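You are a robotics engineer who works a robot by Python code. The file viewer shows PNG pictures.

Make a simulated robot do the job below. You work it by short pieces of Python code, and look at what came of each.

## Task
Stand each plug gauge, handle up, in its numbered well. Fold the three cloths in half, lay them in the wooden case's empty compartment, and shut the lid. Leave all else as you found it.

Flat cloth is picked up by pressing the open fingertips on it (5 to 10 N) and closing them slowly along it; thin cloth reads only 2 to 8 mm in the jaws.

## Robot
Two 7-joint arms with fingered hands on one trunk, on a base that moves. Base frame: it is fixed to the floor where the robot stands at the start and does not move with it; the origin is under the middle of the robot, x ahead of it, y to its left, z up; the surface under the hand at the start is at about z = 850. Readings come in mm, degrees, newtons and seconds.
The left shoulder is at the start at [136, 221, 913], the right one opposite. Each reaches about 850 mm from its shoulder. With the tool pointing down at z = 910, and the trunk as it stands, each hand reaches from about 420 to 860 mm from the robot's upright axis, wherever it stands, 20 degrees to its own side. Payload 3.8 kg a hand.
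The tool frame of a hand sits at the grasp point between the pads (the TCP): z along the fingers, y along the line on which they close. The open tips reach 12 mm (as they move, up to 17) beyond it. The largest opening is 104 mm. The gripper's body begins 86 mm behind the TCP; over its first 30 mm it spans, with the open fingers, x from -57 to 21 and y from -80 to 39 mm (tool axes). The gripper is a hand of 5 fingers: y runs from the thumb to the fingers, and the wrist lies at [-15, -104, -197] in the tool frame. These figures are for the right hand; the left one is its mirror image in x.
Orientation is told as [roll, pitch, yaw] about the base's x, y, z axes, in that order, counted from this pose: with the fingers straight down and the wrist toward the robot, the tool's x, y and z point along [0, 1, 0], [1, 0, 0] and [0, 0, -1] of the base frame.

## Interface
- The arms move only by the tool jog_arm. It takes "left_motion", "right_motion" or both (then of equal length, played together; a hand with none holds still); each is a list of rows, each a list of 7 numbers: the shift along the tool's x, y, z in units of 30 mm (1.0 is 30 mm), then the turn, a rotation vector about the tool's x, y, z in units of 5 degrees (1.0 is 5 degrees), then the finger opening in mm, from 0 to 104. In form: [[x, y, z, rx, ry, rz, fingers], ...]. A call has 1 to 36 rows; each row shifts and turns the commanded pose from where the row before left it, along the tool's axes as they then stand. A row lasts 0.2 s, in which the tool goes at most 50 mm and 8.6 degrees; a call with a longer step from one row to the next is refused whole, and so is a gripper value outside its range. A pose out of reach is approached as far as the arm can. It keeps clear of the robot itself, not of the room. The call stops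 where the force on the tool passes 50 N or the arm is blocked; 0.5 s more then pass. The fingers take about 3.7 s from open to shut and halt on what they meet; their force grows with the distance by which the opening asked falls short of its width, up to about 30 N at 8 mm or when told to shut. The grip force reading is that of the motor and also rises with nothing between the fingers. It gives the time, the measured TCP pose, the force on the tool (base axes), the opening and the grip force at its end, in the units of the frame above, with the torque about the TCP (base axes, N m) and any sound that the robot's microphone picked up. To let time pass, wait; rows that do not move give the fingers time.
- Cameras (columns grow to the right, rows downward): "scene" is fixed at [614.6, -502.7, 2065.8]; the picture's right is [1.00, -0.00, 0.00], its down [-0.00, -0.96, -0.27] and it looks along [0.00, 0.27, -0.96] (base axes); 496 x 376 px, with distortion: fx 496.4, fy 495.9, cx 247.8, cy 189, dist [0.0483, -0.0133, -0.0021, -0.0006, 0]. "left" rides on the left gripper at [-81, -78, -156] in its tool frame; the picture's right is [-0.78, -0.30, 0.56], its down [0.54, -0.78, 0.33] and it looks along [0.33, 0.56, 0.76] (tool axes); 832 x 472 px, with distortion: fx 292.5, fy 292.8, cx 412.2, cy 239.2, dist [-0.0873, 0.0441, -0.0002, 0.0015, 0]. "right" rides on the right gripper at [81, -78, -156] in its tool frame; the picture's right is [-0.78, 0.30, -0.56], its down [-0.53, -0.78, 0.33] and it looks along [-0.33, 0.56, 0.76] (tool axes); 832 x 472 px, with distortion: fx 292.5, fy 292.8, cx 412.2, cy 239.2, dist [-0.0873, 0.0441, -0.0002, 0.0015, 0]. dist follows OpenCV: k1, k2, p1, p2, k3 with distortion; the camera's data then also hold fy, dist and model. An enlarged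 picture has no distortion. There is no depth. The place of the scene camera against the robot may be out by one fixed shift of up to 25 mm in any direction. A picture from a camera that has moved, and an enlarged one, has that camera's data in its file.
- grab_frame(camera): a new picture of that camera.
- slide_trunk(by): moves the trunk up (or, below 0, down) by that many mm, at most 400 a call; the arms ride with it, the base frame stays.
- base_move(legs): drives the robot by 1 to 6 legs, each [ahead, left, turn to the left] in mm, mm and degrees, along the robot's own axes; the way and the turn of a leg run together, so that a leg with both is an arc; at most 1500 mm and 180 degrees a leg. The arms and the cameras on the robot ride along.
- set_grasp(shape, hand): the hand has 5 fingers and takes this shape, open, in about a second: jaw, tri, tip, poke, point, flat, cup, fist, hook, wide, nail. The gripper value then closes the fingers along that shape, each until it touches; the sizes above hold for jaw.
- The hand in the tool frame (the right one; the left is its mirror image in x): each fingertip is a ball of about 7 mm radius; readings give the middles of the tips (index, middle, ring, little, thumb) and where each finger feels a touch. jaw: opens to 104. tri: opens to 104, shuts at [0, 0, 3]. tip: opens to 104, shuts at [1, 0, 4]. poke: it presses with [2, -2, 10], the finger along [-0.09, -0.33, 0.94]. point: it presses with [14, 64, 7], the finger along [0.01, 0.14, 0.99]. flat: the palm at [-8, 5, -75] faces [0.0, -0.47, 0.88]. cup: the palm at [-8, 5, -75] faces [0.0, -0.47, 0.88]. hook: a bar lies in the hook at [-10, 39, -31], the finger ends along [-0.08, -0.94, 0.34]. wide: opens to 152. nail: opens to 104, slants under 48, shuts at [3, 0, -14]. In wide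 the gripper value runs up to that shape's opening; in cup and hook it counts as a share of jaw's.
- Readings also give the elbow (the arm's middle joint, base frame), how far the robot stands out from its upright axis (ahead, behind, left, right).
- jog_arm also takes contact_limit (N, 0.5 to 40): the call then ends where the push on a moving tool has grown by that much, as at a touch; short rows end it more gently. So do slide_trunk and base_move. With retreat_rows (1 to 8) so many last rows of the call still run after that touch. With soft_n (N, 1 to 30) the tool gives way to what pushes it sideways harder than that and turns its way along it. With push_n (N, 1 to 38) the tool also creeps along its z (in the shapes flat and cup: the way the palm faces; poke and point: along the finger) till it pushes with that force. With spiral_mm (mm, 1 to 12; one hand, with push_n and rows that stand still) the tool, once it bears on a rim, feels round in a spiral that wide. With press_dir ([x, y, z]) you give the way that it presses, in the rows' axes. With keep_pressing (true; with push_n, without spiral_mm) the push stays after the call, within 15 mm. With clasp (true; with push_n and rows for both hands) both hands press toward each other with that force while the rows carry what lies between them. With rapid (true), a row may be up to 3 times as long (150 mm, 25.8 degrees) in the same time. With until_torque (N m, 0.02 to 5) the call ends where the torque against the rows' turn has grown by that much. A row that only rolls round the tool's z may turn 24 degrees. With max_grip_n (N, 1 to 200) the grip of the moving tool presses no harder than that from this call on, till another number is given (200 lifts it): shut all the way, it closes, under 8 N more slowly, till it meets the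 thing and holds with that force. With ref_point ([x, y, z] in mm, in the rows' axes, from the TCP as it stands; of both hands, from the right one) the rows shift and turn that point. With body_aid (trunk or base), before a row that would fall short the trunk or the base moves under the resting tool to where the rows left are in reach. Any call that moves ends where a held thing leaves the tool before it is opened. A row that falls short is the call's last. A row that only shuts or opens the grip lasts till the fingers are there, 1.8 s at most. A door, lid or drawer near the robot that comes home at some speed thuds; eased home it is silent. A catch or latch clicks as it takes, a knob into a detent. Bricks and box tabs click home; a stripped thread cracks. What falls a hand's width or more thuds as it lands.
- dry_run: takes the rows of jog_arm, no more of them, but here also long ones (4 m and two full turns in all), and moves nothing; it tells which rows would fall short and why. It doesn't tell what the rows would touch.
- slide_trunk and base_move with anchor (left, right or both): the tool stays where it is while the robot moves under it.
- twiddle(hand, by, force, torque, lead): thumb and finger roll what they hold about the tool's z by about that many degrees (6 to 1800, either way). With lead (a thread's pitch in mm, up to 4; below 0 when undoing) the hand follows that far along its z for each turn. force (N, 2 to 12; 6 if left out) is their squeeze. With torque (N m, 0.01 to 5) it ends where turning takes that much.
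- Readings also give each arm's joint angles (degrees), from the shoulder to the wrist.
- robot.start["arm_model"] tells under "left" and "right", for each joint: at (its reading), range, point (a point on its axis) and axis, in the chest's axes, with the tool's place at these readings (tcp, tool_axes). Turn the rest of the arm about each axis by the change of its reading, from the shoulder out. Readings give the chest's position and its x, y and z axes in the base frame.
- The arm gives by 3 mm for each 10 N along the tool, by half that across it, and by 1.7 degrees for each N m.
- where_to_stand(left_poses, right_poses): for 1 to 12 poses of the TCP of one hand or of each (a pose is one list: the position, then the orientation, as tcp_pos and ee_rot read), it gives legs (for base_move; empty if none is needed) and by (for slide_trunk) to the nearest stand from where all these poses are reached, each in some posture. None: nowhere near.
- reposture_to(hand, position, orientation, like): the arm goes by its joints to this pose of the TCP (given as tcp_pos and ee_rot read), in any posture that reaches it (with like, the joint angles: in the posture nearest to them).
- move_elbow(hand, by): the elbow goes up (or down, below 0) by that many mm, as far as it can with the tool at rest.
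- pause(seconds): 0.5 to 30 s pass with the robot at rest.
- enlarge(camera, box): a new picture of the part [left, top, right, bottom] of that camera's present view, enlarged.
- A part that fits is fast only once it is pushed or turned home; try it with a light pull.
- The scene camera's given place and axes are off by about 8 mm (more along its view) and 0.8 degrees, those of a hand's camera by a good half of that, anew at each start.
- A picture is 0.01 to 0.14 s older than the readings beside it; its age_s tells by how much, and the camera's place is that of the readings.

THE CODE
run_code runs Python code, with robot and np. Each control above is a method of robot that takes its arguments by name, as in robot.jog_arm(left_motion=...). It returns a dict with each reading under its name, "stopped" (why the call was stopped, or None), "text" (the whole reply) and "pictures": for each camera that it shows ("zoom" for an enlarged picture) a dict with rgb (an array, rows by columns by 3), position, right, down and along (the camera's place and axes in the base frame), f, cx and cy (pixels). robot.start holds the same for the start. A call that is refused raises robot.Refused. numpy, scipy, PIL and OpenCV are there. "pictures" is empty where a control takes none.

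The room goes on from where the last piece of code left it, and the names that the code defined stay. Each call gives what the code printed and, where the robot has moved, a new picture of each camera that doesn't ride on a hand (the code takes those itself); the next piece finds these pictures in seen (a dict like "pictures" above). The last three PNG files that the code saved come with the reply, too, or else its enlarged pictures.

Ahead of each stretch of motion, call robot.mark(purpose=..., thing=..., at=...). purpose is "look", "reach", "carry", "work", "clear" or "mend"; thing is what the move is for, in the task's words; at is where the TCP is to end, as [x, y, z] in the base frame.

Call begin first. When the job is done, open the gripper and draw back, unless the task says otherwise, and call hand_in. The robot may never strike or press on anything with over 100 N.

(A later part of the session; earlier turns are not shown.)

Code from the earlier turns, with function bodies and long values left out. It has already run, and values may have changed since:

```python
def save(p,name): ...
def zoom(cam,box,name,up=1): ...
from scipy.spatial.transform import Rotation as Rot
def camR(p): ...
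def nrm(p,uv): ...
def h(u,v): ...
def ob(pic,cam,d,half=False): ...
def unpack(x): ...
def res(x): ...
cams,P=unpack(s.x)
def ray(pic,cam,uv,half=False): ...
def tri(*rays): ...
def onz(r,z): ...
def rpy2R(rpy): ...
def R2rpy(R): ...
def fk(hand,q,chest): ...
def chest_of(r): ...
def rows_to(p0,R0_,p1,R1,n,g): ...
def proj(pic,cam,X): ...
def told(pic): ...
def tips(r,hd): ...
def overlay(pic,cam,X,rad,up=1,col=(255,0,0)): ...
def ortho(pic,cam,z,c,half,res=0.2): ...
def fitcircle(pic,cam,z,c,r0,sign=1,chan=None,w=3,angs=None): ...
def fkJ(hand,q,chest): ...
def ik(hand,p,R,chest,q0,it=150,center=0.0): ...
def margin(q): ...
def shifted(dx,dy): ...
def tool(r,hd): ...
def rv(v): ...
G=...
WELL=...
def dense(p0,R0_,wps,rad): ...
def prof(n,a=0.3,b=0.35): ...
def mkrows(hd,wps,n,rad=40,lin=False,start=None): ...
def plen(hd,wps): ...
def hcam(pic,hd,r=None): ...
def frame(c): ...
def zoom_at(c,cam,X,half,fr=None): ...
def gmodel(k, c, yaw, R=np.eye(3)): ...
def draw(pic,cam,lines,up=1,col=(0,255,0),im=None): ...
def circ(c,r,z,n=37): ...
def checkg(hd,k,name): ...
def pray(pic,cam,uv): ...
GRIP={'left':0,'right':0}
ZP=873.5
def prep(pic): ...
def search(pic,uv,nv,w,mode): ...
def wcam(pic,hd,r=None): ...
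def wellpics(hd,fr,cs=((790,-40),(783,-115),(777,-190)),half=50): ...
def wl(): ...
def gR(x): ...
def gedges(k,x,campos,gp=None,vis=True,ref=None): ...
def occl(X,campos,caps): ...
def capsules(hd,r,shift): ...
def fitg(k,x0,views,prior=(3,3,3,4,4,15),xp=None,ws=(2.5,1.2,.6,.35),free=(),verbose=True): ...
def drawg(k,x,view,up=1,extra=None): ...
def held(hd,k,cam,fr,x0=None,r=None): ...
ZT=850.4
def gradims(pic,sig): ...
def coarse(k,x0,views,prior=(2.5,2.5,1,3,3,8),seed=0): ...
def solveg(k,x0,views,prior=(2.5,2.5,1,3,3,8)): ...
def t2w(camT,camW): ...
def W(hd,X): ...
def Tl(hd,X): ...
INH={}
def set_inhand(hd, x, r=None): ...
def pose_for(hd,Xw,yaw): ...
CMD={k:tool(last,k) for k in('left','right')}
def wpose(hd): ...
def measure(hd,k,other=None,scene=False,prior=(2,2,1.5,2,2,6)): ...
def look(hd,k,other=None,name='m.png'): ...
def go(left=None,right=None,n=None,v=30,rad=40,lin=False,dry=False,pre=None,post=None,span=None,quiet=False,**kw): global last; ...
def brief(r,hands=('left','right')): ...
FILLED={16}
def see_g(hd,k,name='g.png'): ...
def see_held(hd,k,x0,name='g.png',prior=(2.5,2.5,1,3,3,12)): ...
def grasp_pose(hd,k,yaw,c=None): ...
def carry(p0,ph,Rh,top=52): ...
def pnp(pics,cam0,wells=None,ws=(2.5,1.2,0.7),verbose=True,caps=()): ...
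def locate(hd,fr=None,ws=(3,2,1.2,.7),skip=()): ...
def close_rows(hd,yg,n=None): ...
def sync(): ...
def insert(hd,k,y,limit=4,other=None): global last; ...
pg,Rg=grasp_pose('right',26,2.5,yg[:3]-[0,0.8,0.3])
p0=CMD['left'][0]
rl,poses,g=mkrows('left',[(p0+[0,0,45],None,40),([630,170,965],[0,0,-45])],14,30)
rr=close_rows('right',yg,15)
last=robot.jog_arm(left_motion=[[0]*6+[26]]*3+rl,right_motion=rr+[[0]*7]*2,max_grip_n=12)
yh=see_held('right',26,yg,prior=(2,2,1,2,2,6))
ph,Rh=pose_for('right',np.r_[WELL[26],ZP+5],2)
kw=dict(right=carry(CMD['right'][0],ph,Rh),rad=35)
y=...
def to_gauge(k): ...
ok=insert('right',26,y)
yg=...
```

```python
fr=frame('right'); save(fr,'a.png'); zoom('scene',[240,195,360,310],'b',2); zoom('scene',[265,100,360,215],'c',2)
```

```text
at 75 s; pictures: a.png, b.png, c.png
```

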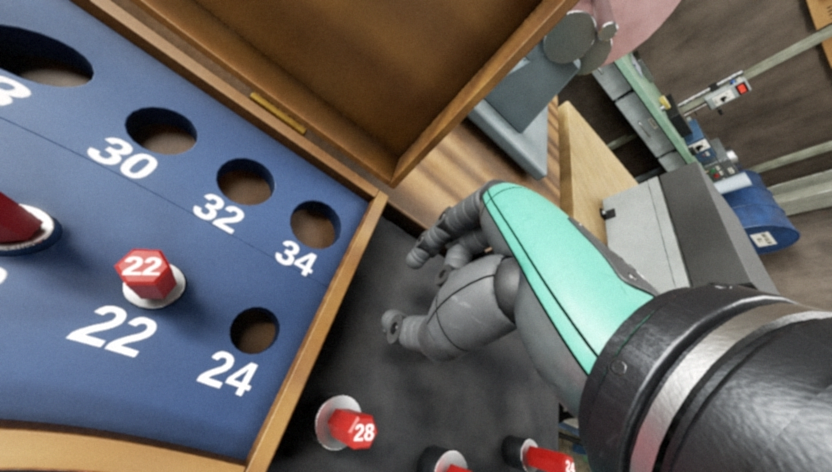

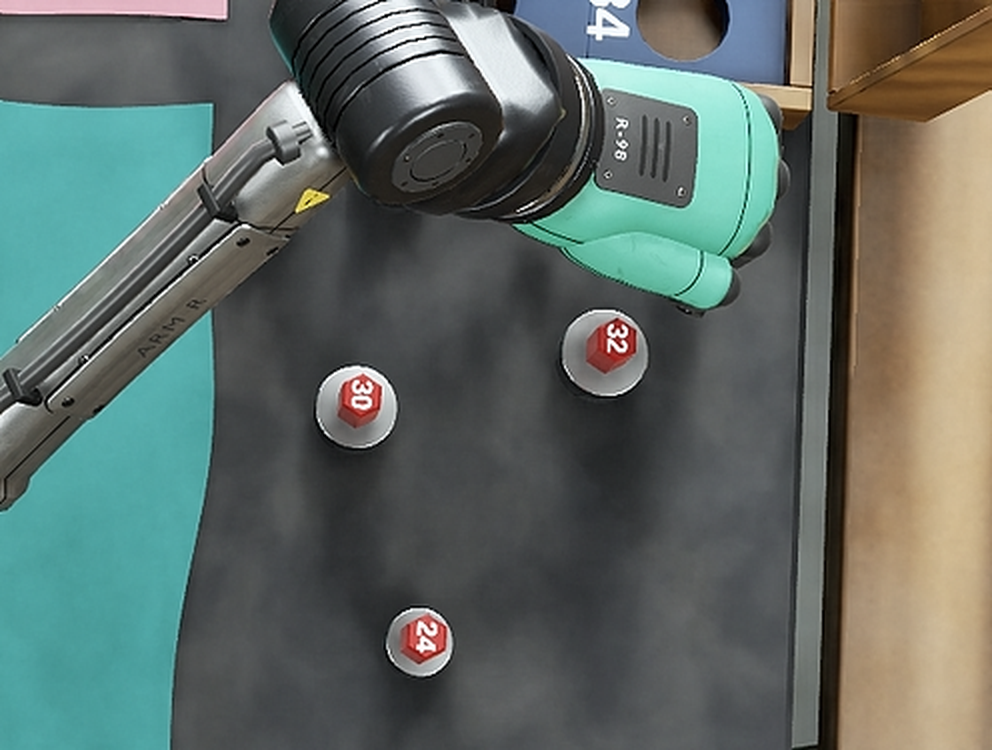

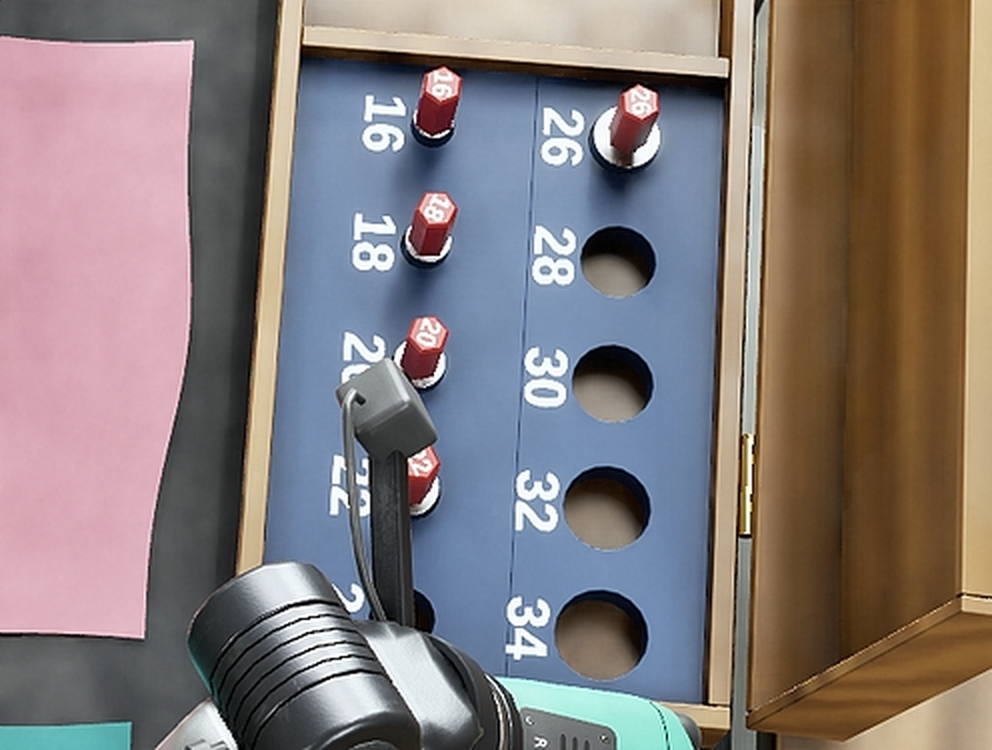

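```python
fr,cam,pics=locate('right')
X=onz(pray(fr,cam,(364,432)),ZT+54); print(X)
view=(zoom_at('right',cam,np.r_[X[:2],877],32,fr),cam,[])
y,s=coarse(28,np.r_[X[:2],ZT,0,0,-5],[view],(2.5,2.5,.5,.3,.3,20)); y=fitg(28,y,[view],prior=(3,3,.5,.4,.4,10),ws=(.5,.35,.3)); drawg(28,y,view).save('g.png')
G[28]=(y[0],y[1],(y[5]+30)%60-30)
def recheck(k):
    z=zoom_at('scene',cams['S'],np.r_[G[k][:2],880],30); view=(z,cams['S'],[]); x0=np.r_[G[k][:2],ZT,0,0,G[k][2]]
    y,s=coarse(k,x0,[view],(1.5,1.5,.1,.1,.1,4)); print('recheck',k,(y-x0)[[0,1,5]].round(1),'score',round(s,2)); return s
for k in(30,32,24): recheck(k)
```

```text
pnp [-0.63, 0.69, -0.24, -0.17, 0.01, -0.09] n [233, 196, 155] [426, 442, 373] med mm 0.077
[ 705.6 -270.8  904.4]
gauge 28 [705.97, -271.28, 850.7, -0.45, -0.36, 10.81] sd [0.06, 0.15, 0.32, 0.17, 0.09, 0.42] n [222] med 0.33
recheck 30 [ 0.1 -0.  -0.7] score 0.84
recheck 32 [ 0.1 -0.1  1. ] score 0.82
recheck 24 [ 0.1 -0.   0.2] score 0.8
at 75 s; pictures: g.png
```

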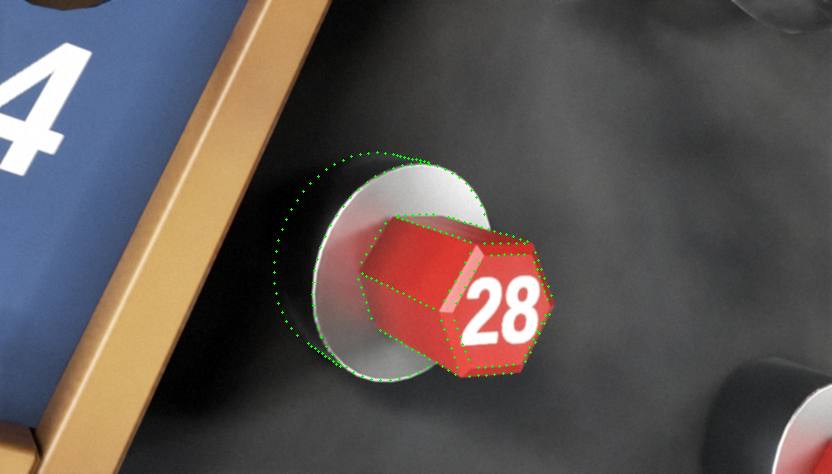

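```python
def to_gauge(k,yaw=None,top=948,pre=True):
    hd='right'; sync(); p0=CMD[hd][0]; pg,Rg=grasp_pose(hd,k,G[k][2] if yaw is None else yaw); pg[2]=896.3
    wr=[(np.r_[p0[:2],top],None,34),(np.r_[pg[:2],top-3],Rg),(pg,None)]
    kw=dict(right=wr,pre={hd:24} if pre else None,rad=30 if pre else 18,v=30 if pre else 18)
    if go(dry=True,**kw):
        robot.mark(purpose='reach',thing='plug gauge %d'%k,at=pg.tolist()); go(**kw); return see_g(hd,k)
def grab_carry(k,yg,yaw):
    global last
    hd='right'; p,R=tool(last,hd); d=R.T@(yg[:3]-p)
    assert np.abs(d[:2]).max()<4.5, d
    robot.mark(purpose='reach',thing='plug gauge %d'%k,at=p.tolist())
    last=robot.jog_arm(right_motion=close_rows(hd,yg,2),max_grip_n=12); sync(); brief(last,(hd,))
    yh=see_held(hd,k,yg,prior=(2,2,1,2,2,6))
    assert 5<last['right_width']<13 and np.abs(yh[3:5]).max()<3
    ph,Rh=pose_for(hd,np.r_[WELL[k],ZP+5],yaw)
    kw=dict(right=carry(CMD[hd][0],ph,Rh),rad=35)
    assert go(dry=True,**kw)
    robot.mark(purpose='carry',thing='plug gauge %d'%k,at=ph.tolist()); go(**kw); return measure(hd,k,other='left')
yg=to_gauge(32,top=926,pre=False)
y=grab_carry(32,yg,-4)
```

```text
n 8 ['every row is in reach']
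t 77.0 stopped: None
  right [778.9, -345.2, 897.8] [-0.1, -0.1, -5.4] F [-0.1, 0.2, 0.3] w 33.1 gf 0.0 elb [415.8, -466.2, 925.8] q [114, 62, -57, 92, 69, -90, 30] touch []
   right told-target [-0.1 -0.4  1.5]
gauge 32 [779.42, -345.69, 848.66, 0.03, 0.06, -4.65] sd [0.17, 0.17, 0.48, 0.16, 0.13, 0.48] n [205] med 0.31
gauge in tool [-0.4  0.5 49.1] vs expected [ 0.5 -0.9  1. ]
close shift [-0.2  0.9  2. ] tips [[-0.1, 23.8, 4.4], [-0.3, -24.6, 3.0]]
t 77.9 stopped: None
  right [779.2, -345.2, 895.6] [-0.1, 0.0, -5.4] F [0.1, 0.0, 0.2] w 12.9 gf 0.0 elb [414.9, -466.0, 925.2] q [114, 62, -57, 92, 69, -90, 30] touch [1, 0, 0, 0, 0]
gauge 32 [779.21, -345.59, 849.07, 0.15, 0.15, -4.47] sd [0.18, 0.17, 0.51, 0.19, 0.15, 0.55] n [174] med 0.24
in tool [-0.3  0.  46.5] [[0.8, 12.3, 4.6], [-8.9, -4.1, -47.5], [-24.5, -7.0, -55.0], [-36.5, -8.7, -61.4], [0.5, -15.8, 3.6]] [[0.8, 5.9, 4.4], None, None, None, None]
n 12 ['every row is in reach']
t 80.8 stopped: None
  right [818.5, -168.1, 923.1] [0.0, 0.2, -3.6] F [-0.1, 0.1, -1.3] w 6.4 gf 11.9 elb [506.0, -368.2, 951.8] q [122, 35, -63, 83, 62, -96, 43] touch [1, 0, 0, 0, 1]
   right told-target [-0.3  0.5  0.1]
pnp [1.55, -0.68, 0.07, 0.14, 0.35, 0.06] n [103, 70, 51] [483, 549, 305] med mm 0.067
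expected [ 818.1 -163.8  877.7    0.     0.1   -2.2]
pnp [0.07, -0.06, -0.15, -0.0, 0.02, 0.01] n [79, 141, 170] [513, 599, 434] med mm 0.086
gauge 32 [815.52, -162.8, 877.57, 0.35, 1.99, 0.45] sd [0.18, 0.16, 0.52, 0.19, 0.15, 0.58] n [178] med 0.24
gauge 32 [815.56, -162.8, 877.59, 0.33, 1.92, 0.4] sd [0.07, 0.08, 0.07, 0.11, 0.1, 0.42] n [179, 191] med 0.4
bottom - well [-2.2  1.6  4.1] tilt [0.3 1.9]
at 81 s; pictures: scene, g.png, m.png
```

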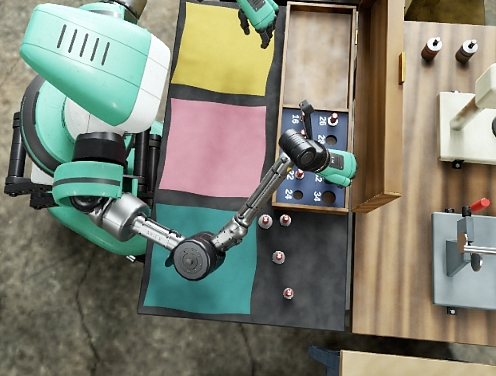

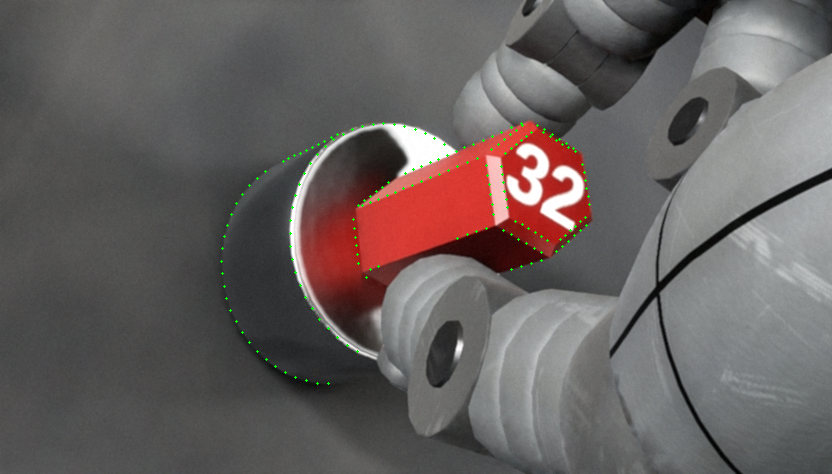

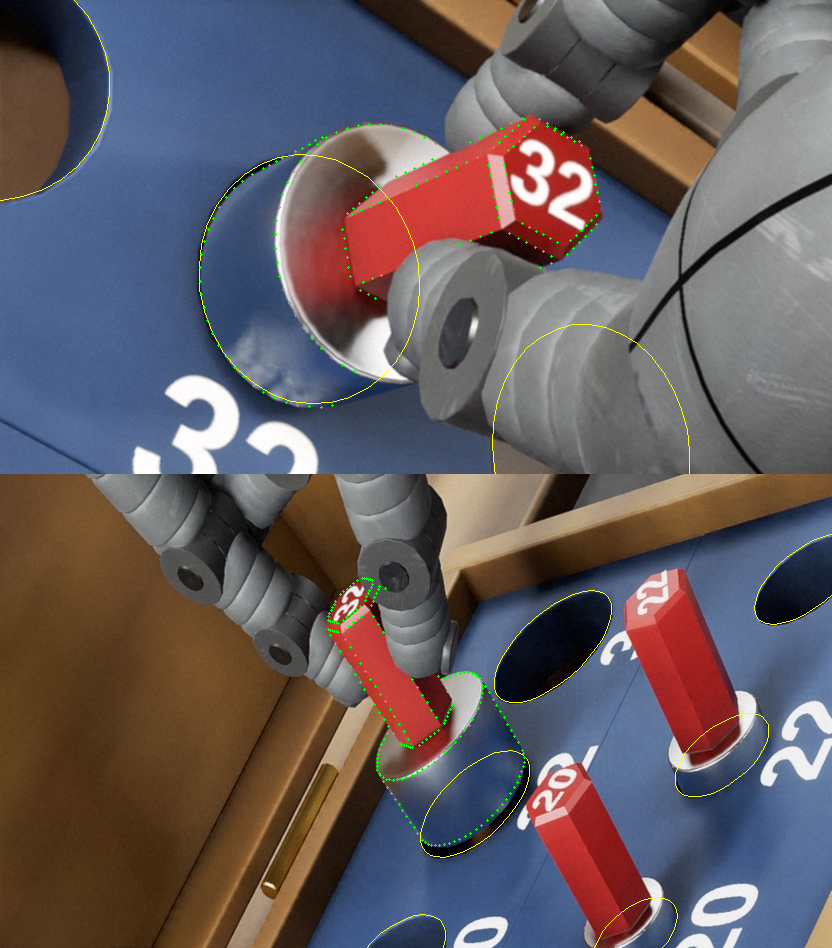

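```python
def close_rows(hd,yg,n=None):
    p,R=tool(last,hd); T=np.array(last[hd+'_fingertips']); mid=(T[0]+T[4])/2
    d=R.T@(yg[:3]-p)-np.array([mid[0],mid[1],47]); d[2]=np.clip(d[2],-2,2); print('close shift',d)
    GRIP[hd]=0
    return [[float(v) for v in d/30]+[0,0,0,24],[0]*7]
ok=insert('right',32,y); look('right',32,'left')
sc_={k:recheck(k) for k in(34,28,30,24)}
```

```text
t 83.0 stopped: None
  right [819.1, -169.2, 904.9] [0.1, -1.9, -3.7] F [-0.9, 0.5, 2.3] w 6.5 gf 12.0 elb [501.0, -378.9, 939.0] q [119, 38, -63, 87, 60, -93, 45] touch [1, 0, 0, 0, 1]
bottom now [ 818.  -163.4  859.1    0.3   -0.2    0.3]
recheck 34 [-0.1 -0.  -1.4] score 0.84
recheck 28 [-0.   0.3  0.5] score 0.84
recheck 30 [ 0.1  0.  -0.7] score 0.83
recheck 24 [ 0.3 -0.1  0.1] score 0.81
at 83 s; pictures: scene, m.png
```

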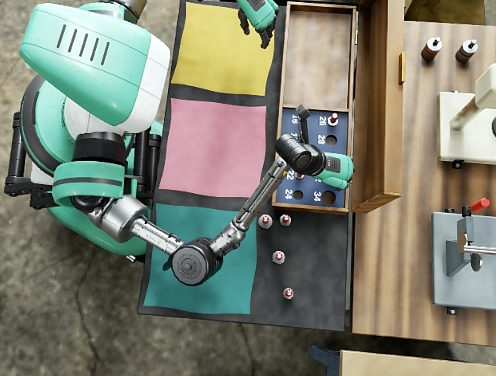

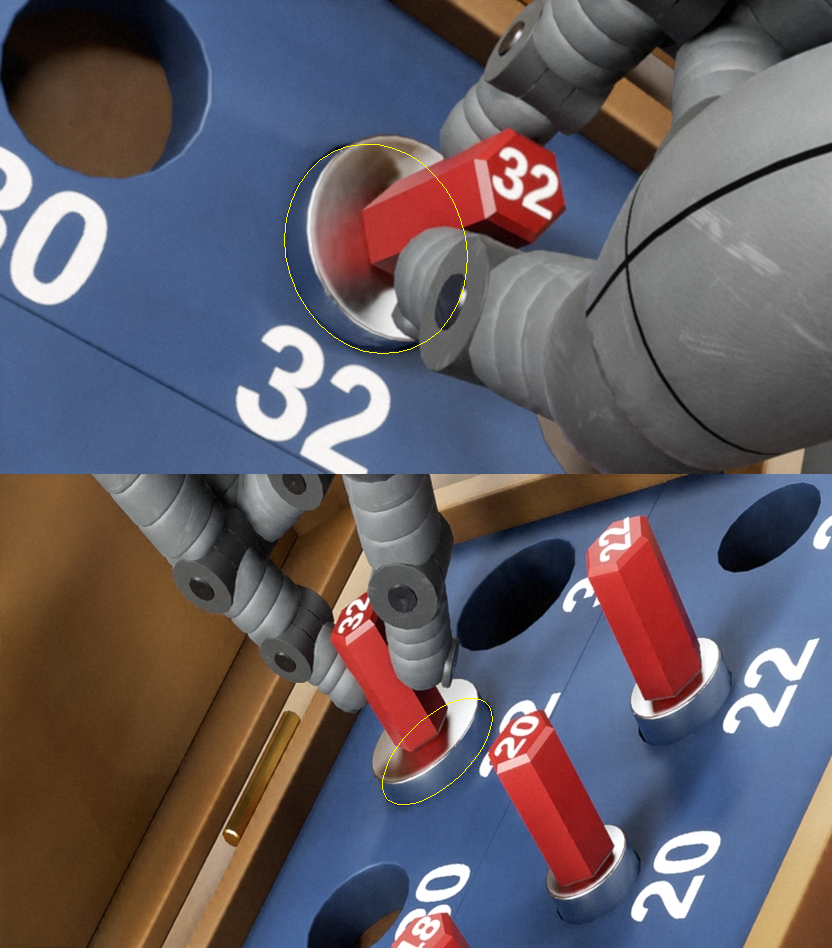

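```python
FILLED.add(32)
yg=to_gauge(34,yaw=55.5)
y=grab_carry(34,yg,-5)
```

```text
n 12 ['every row is in reach']
Traceback (most recent call last):
  File "code45", line 3, in <module>
    yg=to_gauge(34,yaw=55.5)
  File "code43", line 7, in to_gauge
    robot.mark(purpose='reach',thing='plug gauge %d'%k,at=pg.tolist()); go(**kw); return see_g(hd,k)
                                                                        ~~^^^^^^
  File "code29", line 13, in go
    r=robot.jog_arm(**args,**kw); last=r
Refused: row 5 steps farther than a row can; nothing moved
at 83 s; pictures: scene
```

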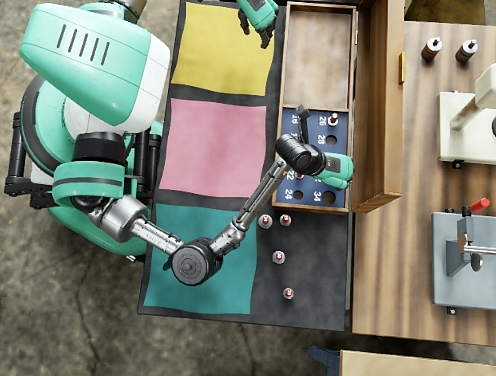

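```python
_go=go
def go(left=None,right=None,n=None,v=30,rad=40,lin=False,span=None,**kw):
    H={k:w for k,w in(('left',left),('right',right)) if w is not None}
    if n is None:
        n=int(min(35,max(3,np.ceil(max(plen(k,w) for k,w in H.items())/v)+1)))
        while n<35:
            A=np.vstack([mkrows(k,w,n,rad,lin)[0] for k,w in H.items()])
            if np.linalg.norm(A[:,:3],axis=1).max()<47/30 and np.linalg.norm(A[:,3:6],axis=1).max()<7.8/5: break
            n+=1
    return _go(left=left,right=right,n=n,rad=rad,lin=lin,span=span,**kw)
yg=to_gauge(34,yaw=55.5)
y=grab_carry(34,yg,-5)
```

```text
n 15 ['every row is in reach']
t 87.1 stopped: stopped in row 15 (right hand): the arm was blocked (forearm on something outside); the commanded pose is now the measured one
  right [656.7, -275.7, 927.1] [-0.1, 0.0, 55.0] F [-0.2, 0.3, 0.3] w 34.3 gf 0.0 elb [382.0, -484.9, 914.9] q [106, 68, -41, 102, 108, -94, -16] touch []
  # the right forearm leant on something, up to 13 N
  # stops so far: 1
   right told-target [ 0.2  0.9 30.8]
gauge 34 [657.05, -277.69, 850.19, 0.02, 0.03, -4.41] sd [0.2, 0.07, 0.48, 0.1, 0.17, 0.54] n [222] med 0.33
gauge in tool [-1.3 -1.4 76.9] vs expected [ 0.6 -1.   0.9]
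close shift [-1.2 -0.8  2. ]
t 90.0 stopped: stopped in row 2 (right hand): the arm was blocked (forearm on something outside); the commanded pose is now the measured one
  right [657.1, -276.2, 928.1] [-0.4, 0.0, 55.2] F [0.2, 0.3, -0.1] w 0.0 gf 10.6 elb [375.1, -488.0, 925.2] q [112, 70, -48, 102, 110, -92, -18] touch []
  # the right forearm leant on something, up to 53 N
  # hardest press of base, trunk or arm so far: 53 N
  # stops so far: 2
gauge 34 [657.29, -277.61, 849.91, 0.14, -0.05, -4.65] sd [0.2, 0.07, 0.46, 0.11, 0.16, 0.62] n [203] med 0.38
Traceback (most recent call last):
  File "code46", line 13, in <module>
    y=grab_carry(34,yg,-5)
  File "code43", line 14, in grab_carry
    yh=see_held(hd,k,yg,prior=(2,2,1,2,2,6))
  File "code32", line 5, in see_held
    y=solveg(k,x0,[view],prior); drawg(k,y,view).save(name); set_inhand(hd,y); print('in tool',INH[hd][0],last[hd+'_fingertips'],last[hd+'_touch']); return y
                                                                                                                                 ~~~~^^^^^^^^^^^^^
KeyError: 'right_touch'
at 90 s; hardest press of base, trunk or arm so far: 53 N; pictures: scene, g.png
```

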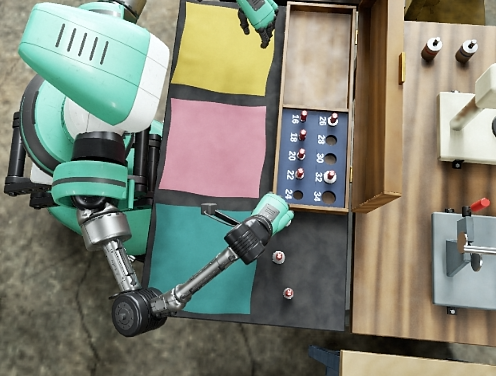

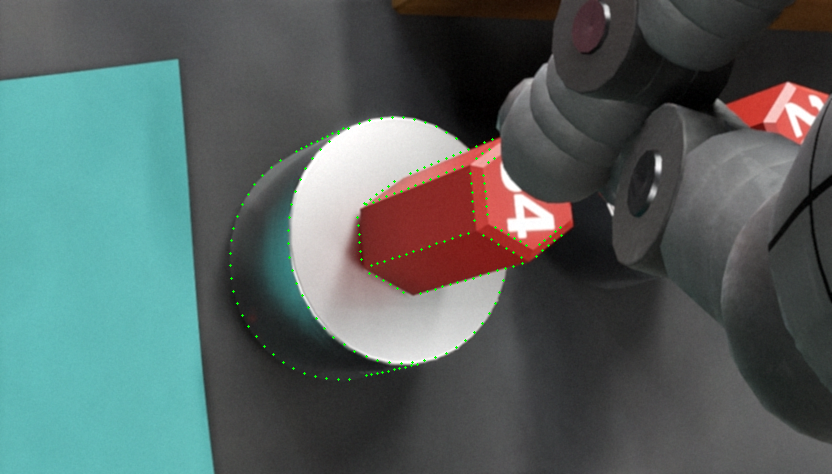

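```python
zoom('scene',[100,190,330,345],'a',2)
ch=chest_of(last)
def follow(hd,q,poses,chest,center=0):
    out=[]
    for p,R in poses:
        q,e,pts=ik(hd,p,R,chest,q,it=20); out.append((q.copy(),e,pts[3]))
    return out
qa=np.array([119,38,-63,87,60,-93,45.]); p,R,pts,_=fkJ('right',qa,ch)
_,poses,_=mkrows('right',[(np.r_[p[:2],948],None),([657,-276,945],[0,0,55]),([657,-276,927],None)],15,30,start=(p,R))
o=follow('right',qa,poses,ch); print(o[-1])
qa=np.array([114,62,-57,92,69,-90,30.]); p,R,pts,_=fkJ('right',qa,ch)
_,poses,_=mkrows('right',[(np.r_[p[:2],975],None),([818,-168,975],[0,0,-3.6]),([818,-168,923],None)],15,30,start=(p,R))
o=follow('right',qa,poses,ch); print(o[-1],'observed [122,35,-63,83,62,-96,43] elb 952')
# self-motion at the grasp of 34
q=np.array(last['right_joint angles']); 
for j3 in(-48,-60,-70,-80,-90):
    q[2]=j3; q2,e,pts=ik('right',np.array([657,-277,896.]),rpy2R([0,0,55]),ch,q); q=q2.copy(); print(q2,e,pts[3])
```

```text
(array([107. ,  68.4, -42.1, 101.6, 107.8, -93.9, -16.7]), np.float64(0.03429245584339822), array([ 381.7, -485.1,  916. ]))
(array([121.4,  35.2, -62. ,  82.9,  61.8, -95.6,  42.9]), np.float64(0.02990809504053626), array([ 505.4, -367.9,  950.6])) observed [122,35,-63,83,62,-96,43] elb 952
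[107.4  73.6 -49.  105.1 109.9 -87.1 -19.1] 0.006569660581188761 [ 359.6 -494.6  917.7]
[112.3  74.7 -54.9 105.1 111.3 -85.6 -19.7] 0.08805930360939805 [ 355.5 -496.   924.7]
[119.4  75.7 -63.1 105.1 113.  -83.9 -20.4] 0.001062934015620005 [ 350.7 -497.3  933.2]
[127.4  76.5 -72.3 105.1 114.7 -82.1 -21.1] 0.0017270054453307885 [ 345.9 -498.2  941.9]
[135.9  77.  -81.9 105.1 116.4 -80.5 -21.9] 0.0022720022822262337 [ 341.5 -498.7  950.3]
at 90 s; hardest press of base, trunk or arm so far: 53 N; pictures: a.png
```

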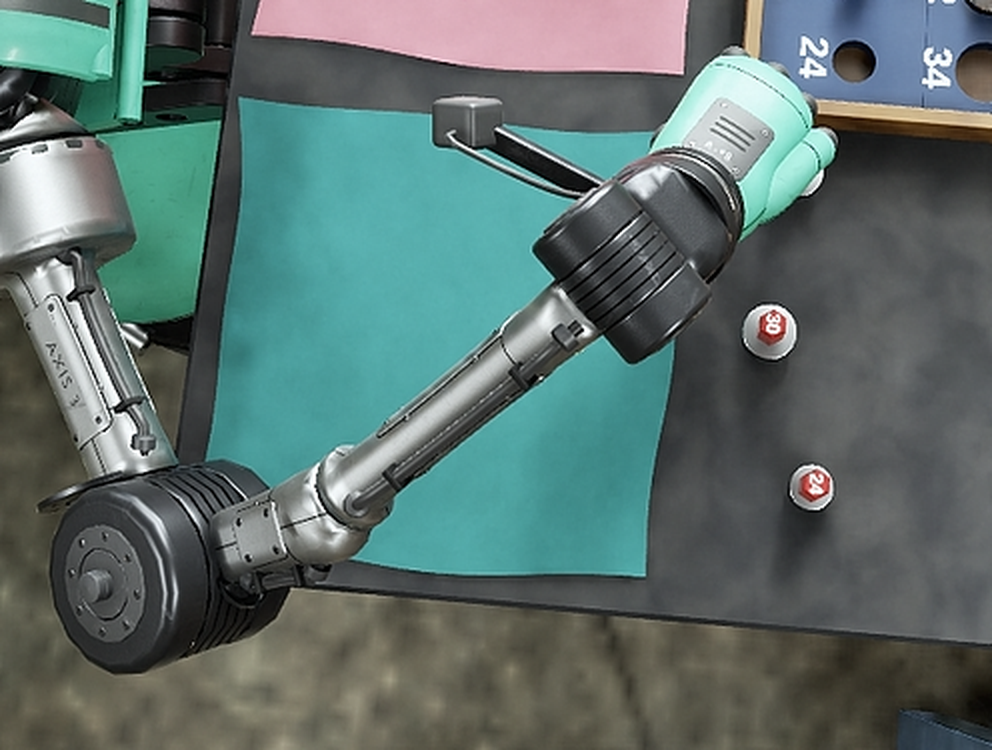

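```python
def raise_q(hd,q,dz,chest):
    p,R,pts,_=fkJ(hd,q,chest); z0=pts[3][2]; q=np.array(q,float)
    for i in range(300):
        pp,RR,pts,J=fkJ(hd,q,chest)
        if pts[3][2]-z0>=dz: break
        n_=np.linalg.svd(J)[2][-1]; 
        if fkJ(hd,q+n_*.1,chest)[2][3][2]<pts[3][2]: n_=-n_
        q=ik(hd,p,R,chest,q+n_,it=10)[0]
    return q
def simpath(hd,q,wps,chest,n=14):
    p,R,_,_=fkJ(hd,q,chest); _,poses,_=mkrows(hd,wps,n,30,start=(p,R)); o=follow(hd,q,poses,chest)
    return o[-1][0],min(t[2][2] for t in o),min(margin(t[0]) for t in o),max(t[1] for t in o)
for dz in(30,50,70):
    q=raise_q('right',last['right_joint angles'],dz,ch); print('dz',dz,q)
    seq=[(G[34],896,55),(WELL[34],905,-5),(G[28],896,11),(WELL[28],905,5),(G[30],896,-4),(WELL[30],905,-4),(G[24],896,-5),(WELL[24],905,-5)]
    for c,z,yaw in seq:
        p=fkJ('right',q,ch)[0]; wps=[(np.r_[p[:2],970],None),(np.r_[c[:2],970],[0,0,yaw]),(np.r_[c[:2],z],None)]
        q,ez,m,e=simpath('right',q,wps,ch); print('  ',np.round(c[:2]),'elbow min %.0f margin %.0f err %.1f'%(ez,m,e),q.round())
```

```text
dz 30 [134.6  73.9 -75.3 101.7 116.3 -85.3 -20.3]
   [ 657. -274.] elbow min 946 margin 24 err 0.1 [132.  77. -77. 105. 115. -81. -21.]
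   [ 813. -214.] elbow min 948 margin 26 err 0.1 [139.  46. -90.  87.  78. -81.  46.]
   [ 706. -271.] elbow min 963 margin 25 err 0.2 [139.  71. -85. 110.  88. -80.  29.]
   [827. -65.] elbow min 966 margin 26 err 0.1 [138.  26. -90.  77.  80. -78.  47.]
   [ 688. -361.] elbow min 949 margin 22 err 0.2 [143.  81. -87. 111.  83. -84.  33.]
   [ 822. -115.] elbow min 951 margin 22 err 0.1 [139.  32. -90.  81.  77. -82.  54.]
   [ 709. -445.] elbow min 945 margin 23 err 0.2 [142.  82. -88.  97.  84. -81.  19.]
   [ 739. -208.] elbow min 947 margin 23 err 0.1 [142.  56. -88. 106.  79. -86.  54.]
dz 50 [152.4  74.3 -96.  101.7 120.6 -81.5 -22.4]
   [ 657. -274.] elbow min 964 margin 15 err 0.1 [150.  77. -98. 105. 119. -78. -23.]
   [ 813. -214.] elbow min 967 margin 13 err 0.1 [ 153.   45. -110.   87.   88.  -72.   47.]
   [ 706. -271.] elbow min 990 margin 8 err 0.2 [ 158.   71. -107.  110.   93.  -74.   29.]
   [827. -65.] elbow min 993 margin 8 err 0.1 [ 150.   25. -107.   77.   93.  -69.   48.]
   [ 688. -361.] elbow min 964 margin 2 err 0.2 [ 165.   81. -111.  111.   86.  -81.   34.]
   [ 822. -115.] elbow min 967 margin 2 err 0.1 [ 152.   30. -110.   81.   90.  -72.   55.]
   [ 709. -445.] elbow min 958 margin 3 err 0.2 [ 164.   82. -113.   97.   87.  -79.   20.]
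   [ 739. -208.] elbow min 961 margin 2 err 0.1 [ 160.   54. -111.  106.   88.  -76.   56.]
dz 70 [ 168.8   73.  -115.2  101.7  125.   -77.9  -24.7]
   [ 657. -274.] elbow min 982 margin 0 err 0.2 [ 166.   76. -116.  105.  123.  -75.  -25.]
   [ 813. -214.] elbow min 985 margin 0 err 0.2 [ 165.   40. -128.   87.   99.  -63.   46.]
   [ 706. -271.] elbow min 1004 margin 0 err 0.2 [ 167.   70. -117.  110.   95.  -71.   29.]
   [827. -65.] elbow min 1007 margin 0 err 0.1 [ 155.   23. -115.   77.   99.  -64.   47.]
   [ 688. -361.] elbow min 965 margin 0 err 0.2 [ 167.   80. -114.  111.   86.  -81.   34.]
   [ 822. -115.] elbow min 969 margin 0 err 0.1 [ 153.   30. -111.   81.   92.  -71.   55.]
   [ 709. -445.] elbow min 959 margin 1 err 0.2 [ 166.   82. -115.   97.   87.  -78.   20.]
   [ 739. -208.] elbow min 962 margin 0 err 0.1 [ 162.   53. -113.  106.   89.  -75.   56.]
at 90 s; hardest press of base, trunk or arm so far: 53 N; pictures: none, as the robot has not moved
```

```python
def over_table(p,m=70): return p[0]>397+0.089*p[1]-m and -520-m<p[1]<365+m
def elbow_check(hd,poses):
    o=follow(hd,np.array(last[hd+'_joint angles']),poses,chest_of(last))
    zs=[t[2][2] for t in o if over_table(t[2])]; ez=min(zs) if zs else 9999
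    print('  sim',hd,'elbow min over table %.0f margin %.0f err %.1f'%(ez,min(margin(t[0]) for t in o),max(t[1] for t in o)),'end elbow',o[-1][2].round(),o[-1][0].round()); return ez
_go2=go
def go(left=None,right=None,dry=False,allow_stop=False,**kw):
    if dry:
        ok=_go2(left=left,right=right,dry=True,**kw)
        for k,w in(('left',left),('right',right)):
            if w is not None: ok&=elbow_check(k,mkrows(k,w,14,kw.get('rad',40))[1])>=938
        return ok
    r=_go2(left=left,right=right,**kw)
    if r['stopped'] and not allow_stop: raise RuntimeError('stopped: '+r['stopped'])
    return r
robot.mark(purpose='mend',thing='plug gauge 34 (elbow clear of the table)',at=last['right_tcp_pos'])
last=robot.move_elbow(hand='right',by=35); brief(last,('right',)); sync()
assert not last['stopped']
pg,Rg=grasp_pose('right',34,55.5,np.array([657.1,-277.6,849.6]))
kw=dict(right=[(pg,Rg,34)],pre={'right':26},n=5)
if go(dry=True,**kw):
    robot.mark(purpose='reach',thing='plug gauge 34',at=pg.tolist()); go(**kw); yg=see_g('right',34)
```

```text
t 91.3 stopped: None
  right [658.0, -276.4, 928.4] [-0.3, -0.2, 55.2] F [-0.2, 0.0, 0.4] w 3.4 gf 0.1 elb [356.7, -494.1, 953.0] q [132, 74, -72, 102, 116, -86, -20] touch []
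  # hardest press of base, trunk or arm so far: 53 N
  # stops so far: 2
n 5 ['every row is in reach']
  sim right elbow min over table 943 margin 29 err 0.0 end elbow [ 346. -499.  943.] [129.  77. -74. 105. 115. -82. -22.]
t 93.3 stopped: None
  right [657.3, -277.2, 896.8] [-0.3, -0.1, 55.2] F [-0.3, -0.1, 0.3] w 33.4 gf 0.1 elb [345.9, -499.2, 942.9] q [128, 77, -73, 105, 115, -82, -21] touch []
  # hardest press of base, trunk or arm so far: 53 N
  # stops so far: 2
   right told-target [0.2 0.4 0.2]
gauge 34 [657.48, -277.42, 849.83, 0.18, -0.04, -4.4] sd [0.22, 0.1, 0.43, 0.11, 0.18, 0.5] n [209] med 0.34
gauge in tool [-0.  -0.2 47. ] vs expected [ 1.  -0.8  0.6]
at 93 s; hardest press of base, trunk or arm so far: 53 N; pictures: scene, g.png
```

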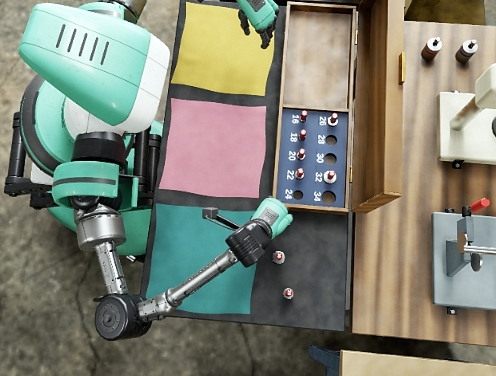

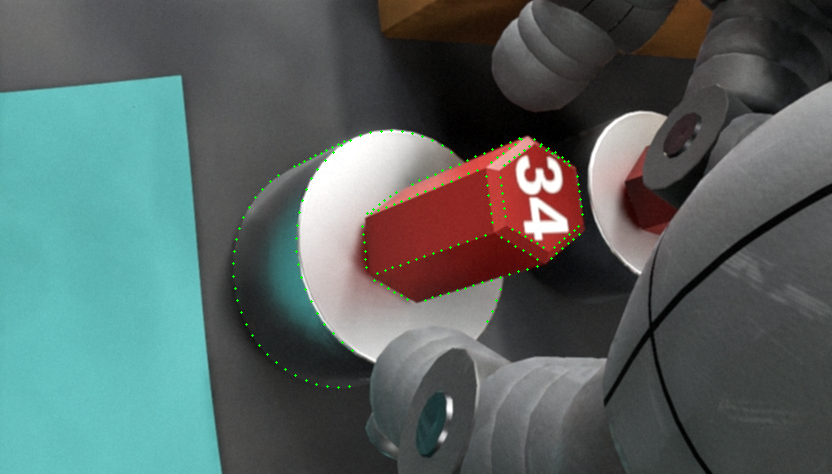

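```python
_brief=brief
def brief(r,hands=('left','right')):
    print('t',r.get('clock'),'stopped:',r['stopped'])
    for hd in hands: print(' ',hd,r[hd+'_tcp_pos'],r[hd+'_ee_rot'],'F',r[hd+'_contact_force'],'w',r[hd+'_width'],'gf',r[hd+'_finger_force'],'elb',r[hd+'_elbow'],'q',np.round(r[hd+'_joint angles']).astype(int).tolist(),'touch',[int(t is not None) for t in r.get(hd+'_touch',[])])
    known=('clock','left_','right_','trunk travel','robot x','stands out','chest ','left joints allow','right joints allow','stopped in','hardest press of base, trunk or arm so far: 53 N','stops so far: 2')
    for l in r['text'].split('\n'):
        if not l.startswith(known): print('  #',l)
def grab_carry(k,yg,yaw):
    global last
    hd='right'; p,R=tool(last,hd); d=R.T@(yg[:3]-p)
    assert np.abs(d[:2]).max()<4.5 and abs(d[2]-47)<4, d
    robot.mark(purpose='reach',thing='plug gauge %d'%k,at=p.tolist())
    last=robot.jog_arm(right_motion=close_rows(hd,yg,2),max_grip_n=12); sync(); brief(last,(hd,)); assert not last['stopped']
    yh=see_held(hd,k,yg,prior=(2,2,1,2,2,6))
    assert 5<last['right_width']<13 and np.abs(yh[3:5]).max()<3.5
    ph,Rh=pose_for(hd,np.r_[WELL[k],ZP+5],yaw)
    kw=dict(right=carry(CMD[hd][0],ph,Rh),rad=35)
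    assert go(dry=True,**kw)
    robot.mark(purpose='carry',thing='plug gauge %d'%k,at=ph.tolist()); go(**kw); return measure(hd,k,other='left')
y=grab_carry(34,yg,-5)
```

```text
close shift [ 0.1 -0.1 -0. ]
t 95.4 stopped: None
  right [656.4, -277.4, 896.1] [-0.3, -0.1, 55.2] F [-0.5, -0.2, 0.7] w 8.7 gf 12.2 elb [344.9, -498.9, 941.9] q [128, 77, -73, 105, 115, -82, -21] touch [1, 0, 0, 0, 1]
gauge 34 [656.72, -278.13, 849.7, 0.23, 0.0, -2.35] sd [0.23, 0.11, 0.51, 0.11, 0.22, 0.61] n [177] med 0.31
in tool [-0.4 -0.5 46.4] [[0.7, 10.0, 3.6], [-9.8, -3.0, -52.4], [-25.2, -7.1, -59.9], [-36.0, -9.0, -65.2], [-0.7, -13.1, 2.7]] [[1.0, 6.3, 3.4], None, None, None, [0.9, -7.8, 3.2]]
n 17 ['every row is in reach']
  sim right elbow min over table 944 margin 24 err 0.1 end elbow [ 466. -407.  999.] [138.  45. -85.  84.  77. -85.  44.]
t 99.2 stopped: None
  right [814.1, -217.9, 923.1] [-0.3, 0.5, -4.6] F [-0.2, -0.1, -1.3] w 8.3 gf 12.6 elb [464.0, -407.1, 1003.0] q [139, 45, -87, 84, 78, -84, 43] touch [1, 0, 0, 0, 1]
   right told-target [ 0.  -0.1 -0.3]
pnp [-0.05, 0.36, -0.31, -0.17, -0.01, -0.04] n [131, 82, 71] [539, 528, 360] med mm 0.094
expected [ 813.2 -214.2  878.    -0.2    0.2  -61.7]
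pnp [0.28, -0.06, 0.43, 0.04, 0.06, -0.0] n [80, 107, 115] [513, 593, 445] med mm 0.064
gauge 34 [813.82, -213.0, 877.25, -0.26, 0.39, -63.41] sd [0.17, 0.17, 0.51, 0.18, 0.15, 0.54] n [185] med 0.22
gauge 34 [813.74, -212.94, 877.51, -0.35, 0.32, -63.6] sd [0.08, 0.09, 0.09, 0.1, 0.1, 0.41] n [189, 145] med 0.35
bottom - well [0.3 1.4 4. ] tilt [-0.3  0.3]
at 99 s; hardest press of base, trunk or arm so far: 53 N; pictures: scene, g.png, m.png
```

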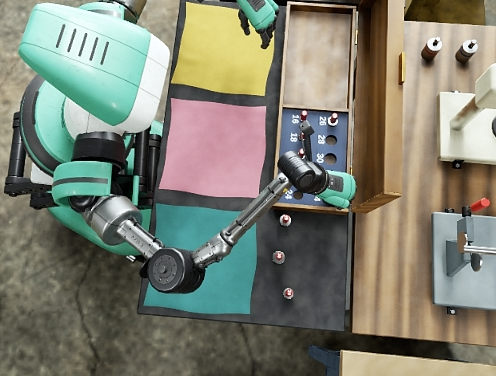

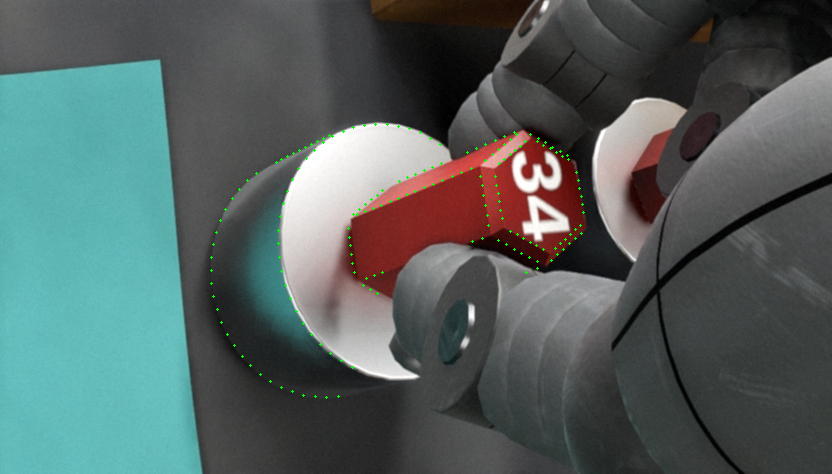

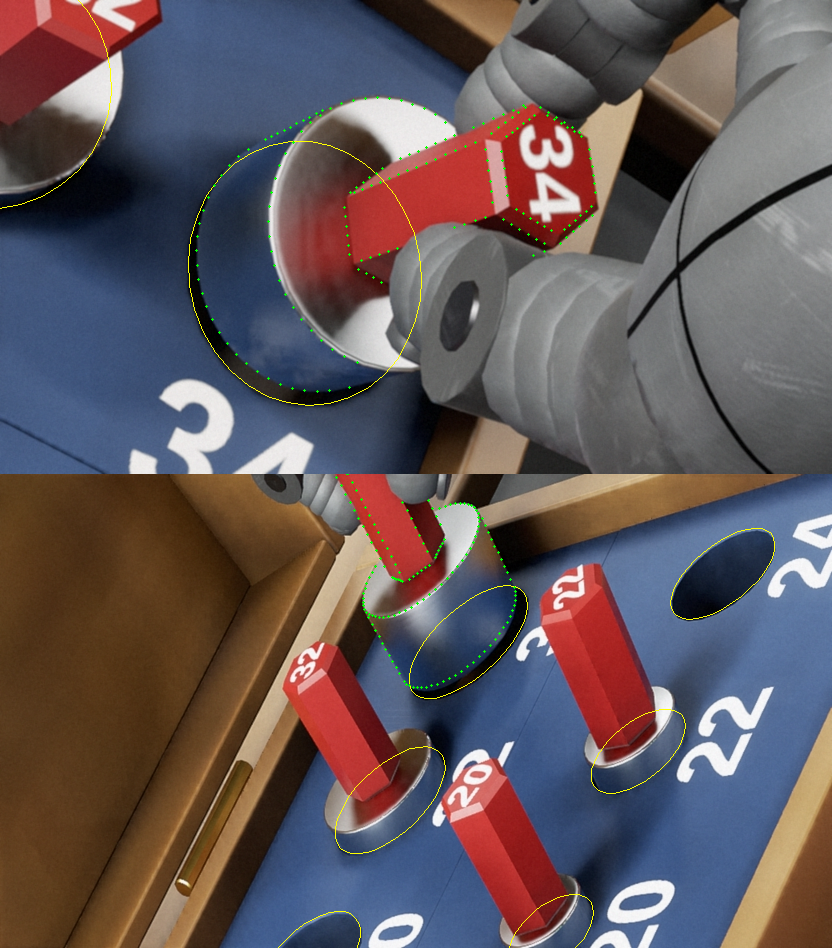

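```python
def seated(k):
    w=wpose('right'); return w[2]<861 
insert('right',34,y); look('right',34,'left','s.png'); assert seated(34); FILLED.add(34)
sc_={k:recheck(k) for k in(28,30,24)}; assert sc_[28]>.65
yg=to_gauge(28)
y=grab_carry(28,yg,5)
```

```text
t 101.3 stopped: None
  right [813.2, -219.2, 905.4] [-0.3, 0.4, -4.6] F [-1.4, 0.3, 2.1] w 8.5 gf 11.8 elb [462.1, -412.9, 994.8] q [137, 47, -87, 87, 77, -82, 44] touch [1, 0, 0, 0, 1]
bottom now [ 812.9 -213.9  859.6   -0.4    0.2  -63.6]
recheck 28 [-0.1  0.3  1.5] score 0.84
recheck 30 [ 0.1  0.  -0.8] score 0.83
recheck 24 [ 0.2 -0.  -0.2] score 0.8
n 9 ['every row is in reach']
  sim right elbow min over table 960 margin 29 err 0.2 end elbow [ 365. -489.  960.] [137.  72. -83. 110.  88. -80.  29.]
t 104.8 stopped: None
  right [705.5, -274.2, 894.2] [0.0, 0.0, 10.4] F [-0.4, 0.1, 0.3] w 30.9 gf 0.1 elb [364.1, -489.9, 961.0] q [138, 72, -84, 111, 88, -80, 30] touch []
   right told-target [ 0.2 -0.  -2.1]
gauge 28 [706.57, -274.77, 849.39, 0.11, -0.0, 10.84] sd [0.23, 0.15, 0.49, 0.16, 0.16, 0.47] n [194] med 0.29
gauge in tool [-0.8  0.9 44.8] vs expected [ 1.3 -0.6  0.4]
close shift [-0.5  1.4 -2. ]
t 106.6 stopped: None
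  right [707.1, -274.3, 896.4] [0.0, 0.0, 10.4] F [-0.7, 0.1, 0.6] w 8.7 gf 11.9 elb [364.9, -489.0, 962.0] q [138, 72, -84, 110, 88, -80, 30] touch [1, 0, 0, 0, 1]
gauge 28 [705.54, -274.62, 849.59, 0.21, 1.03, 14.0] sd [0.23, 0.15, 0.55, 0.2, 0.19, 0.61] n [166] med 0.27
in tool [-0.  -1.6 46.8] [[2.1, 8.7, 3.9], [-7.6, -4.4, -52.2], [-25.1, -7.5, -59.8], [-36.0, -7.8, -66.1], [0.0, -14.3, 2.8]] [[0.8, 4.9, 3.9], None, None, None, [0.1, -9.5, 3.2]]
n 14 ['every row is in reach']
  sim right elbow min over table 964 margin 26 err 0.1 end elbow [ 509. -322. 1020.] [139.  26. -88.  75.  80. -80.  46.]
t 109.9 stopped: None
  right [827.3, -67.7, 926.0] [0.3, -1.0, 5.3] F [-0.3, -0.7, -0.9] w 8.8 gf 12.2 elb [507.3, -323.9, 1023.0] q [139, 26, -88, 76, 80, -79, 46] touch [1, 0, 0, 0, 1]
   right told-target [-1.1  0.8  1.1]
pnp [-0.9, -0.34, 1.74, 0.21, -0.14, 0.07] n [22, 0, 0] [569, 636, 435] med mm 0.067
expected [825.2 -62.7 881.1   0.5  -0.3   9.4]
pnp [-0.8, -0.33, 1.1, -0.01, -0.08, 0.01] n [52, 79, 81] [513, 601, 436] med mm 0.056
gauge 28 [824.88, -62.22, 881.12, 0.61, 0.03, 8.1] sd [0.23, 0.15, 0.56, 0.17, 0.17, 0.59] n [174] med 0.21
gauge 28 [824.91, -62.23, 881.09, 0.6, 0.03, 7.95] sd [0.08, 0.07, 0.08, 0.1, 0.11, 0.43] n [173, 184] med 0.38
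bottom - well [-1.7  2.4  7.6] tilt [0.6 0. ]
at 110 s; hardest press of base, trunk or arm so far: 53 N; pictures: scene, s.png, g.png, m.png
```

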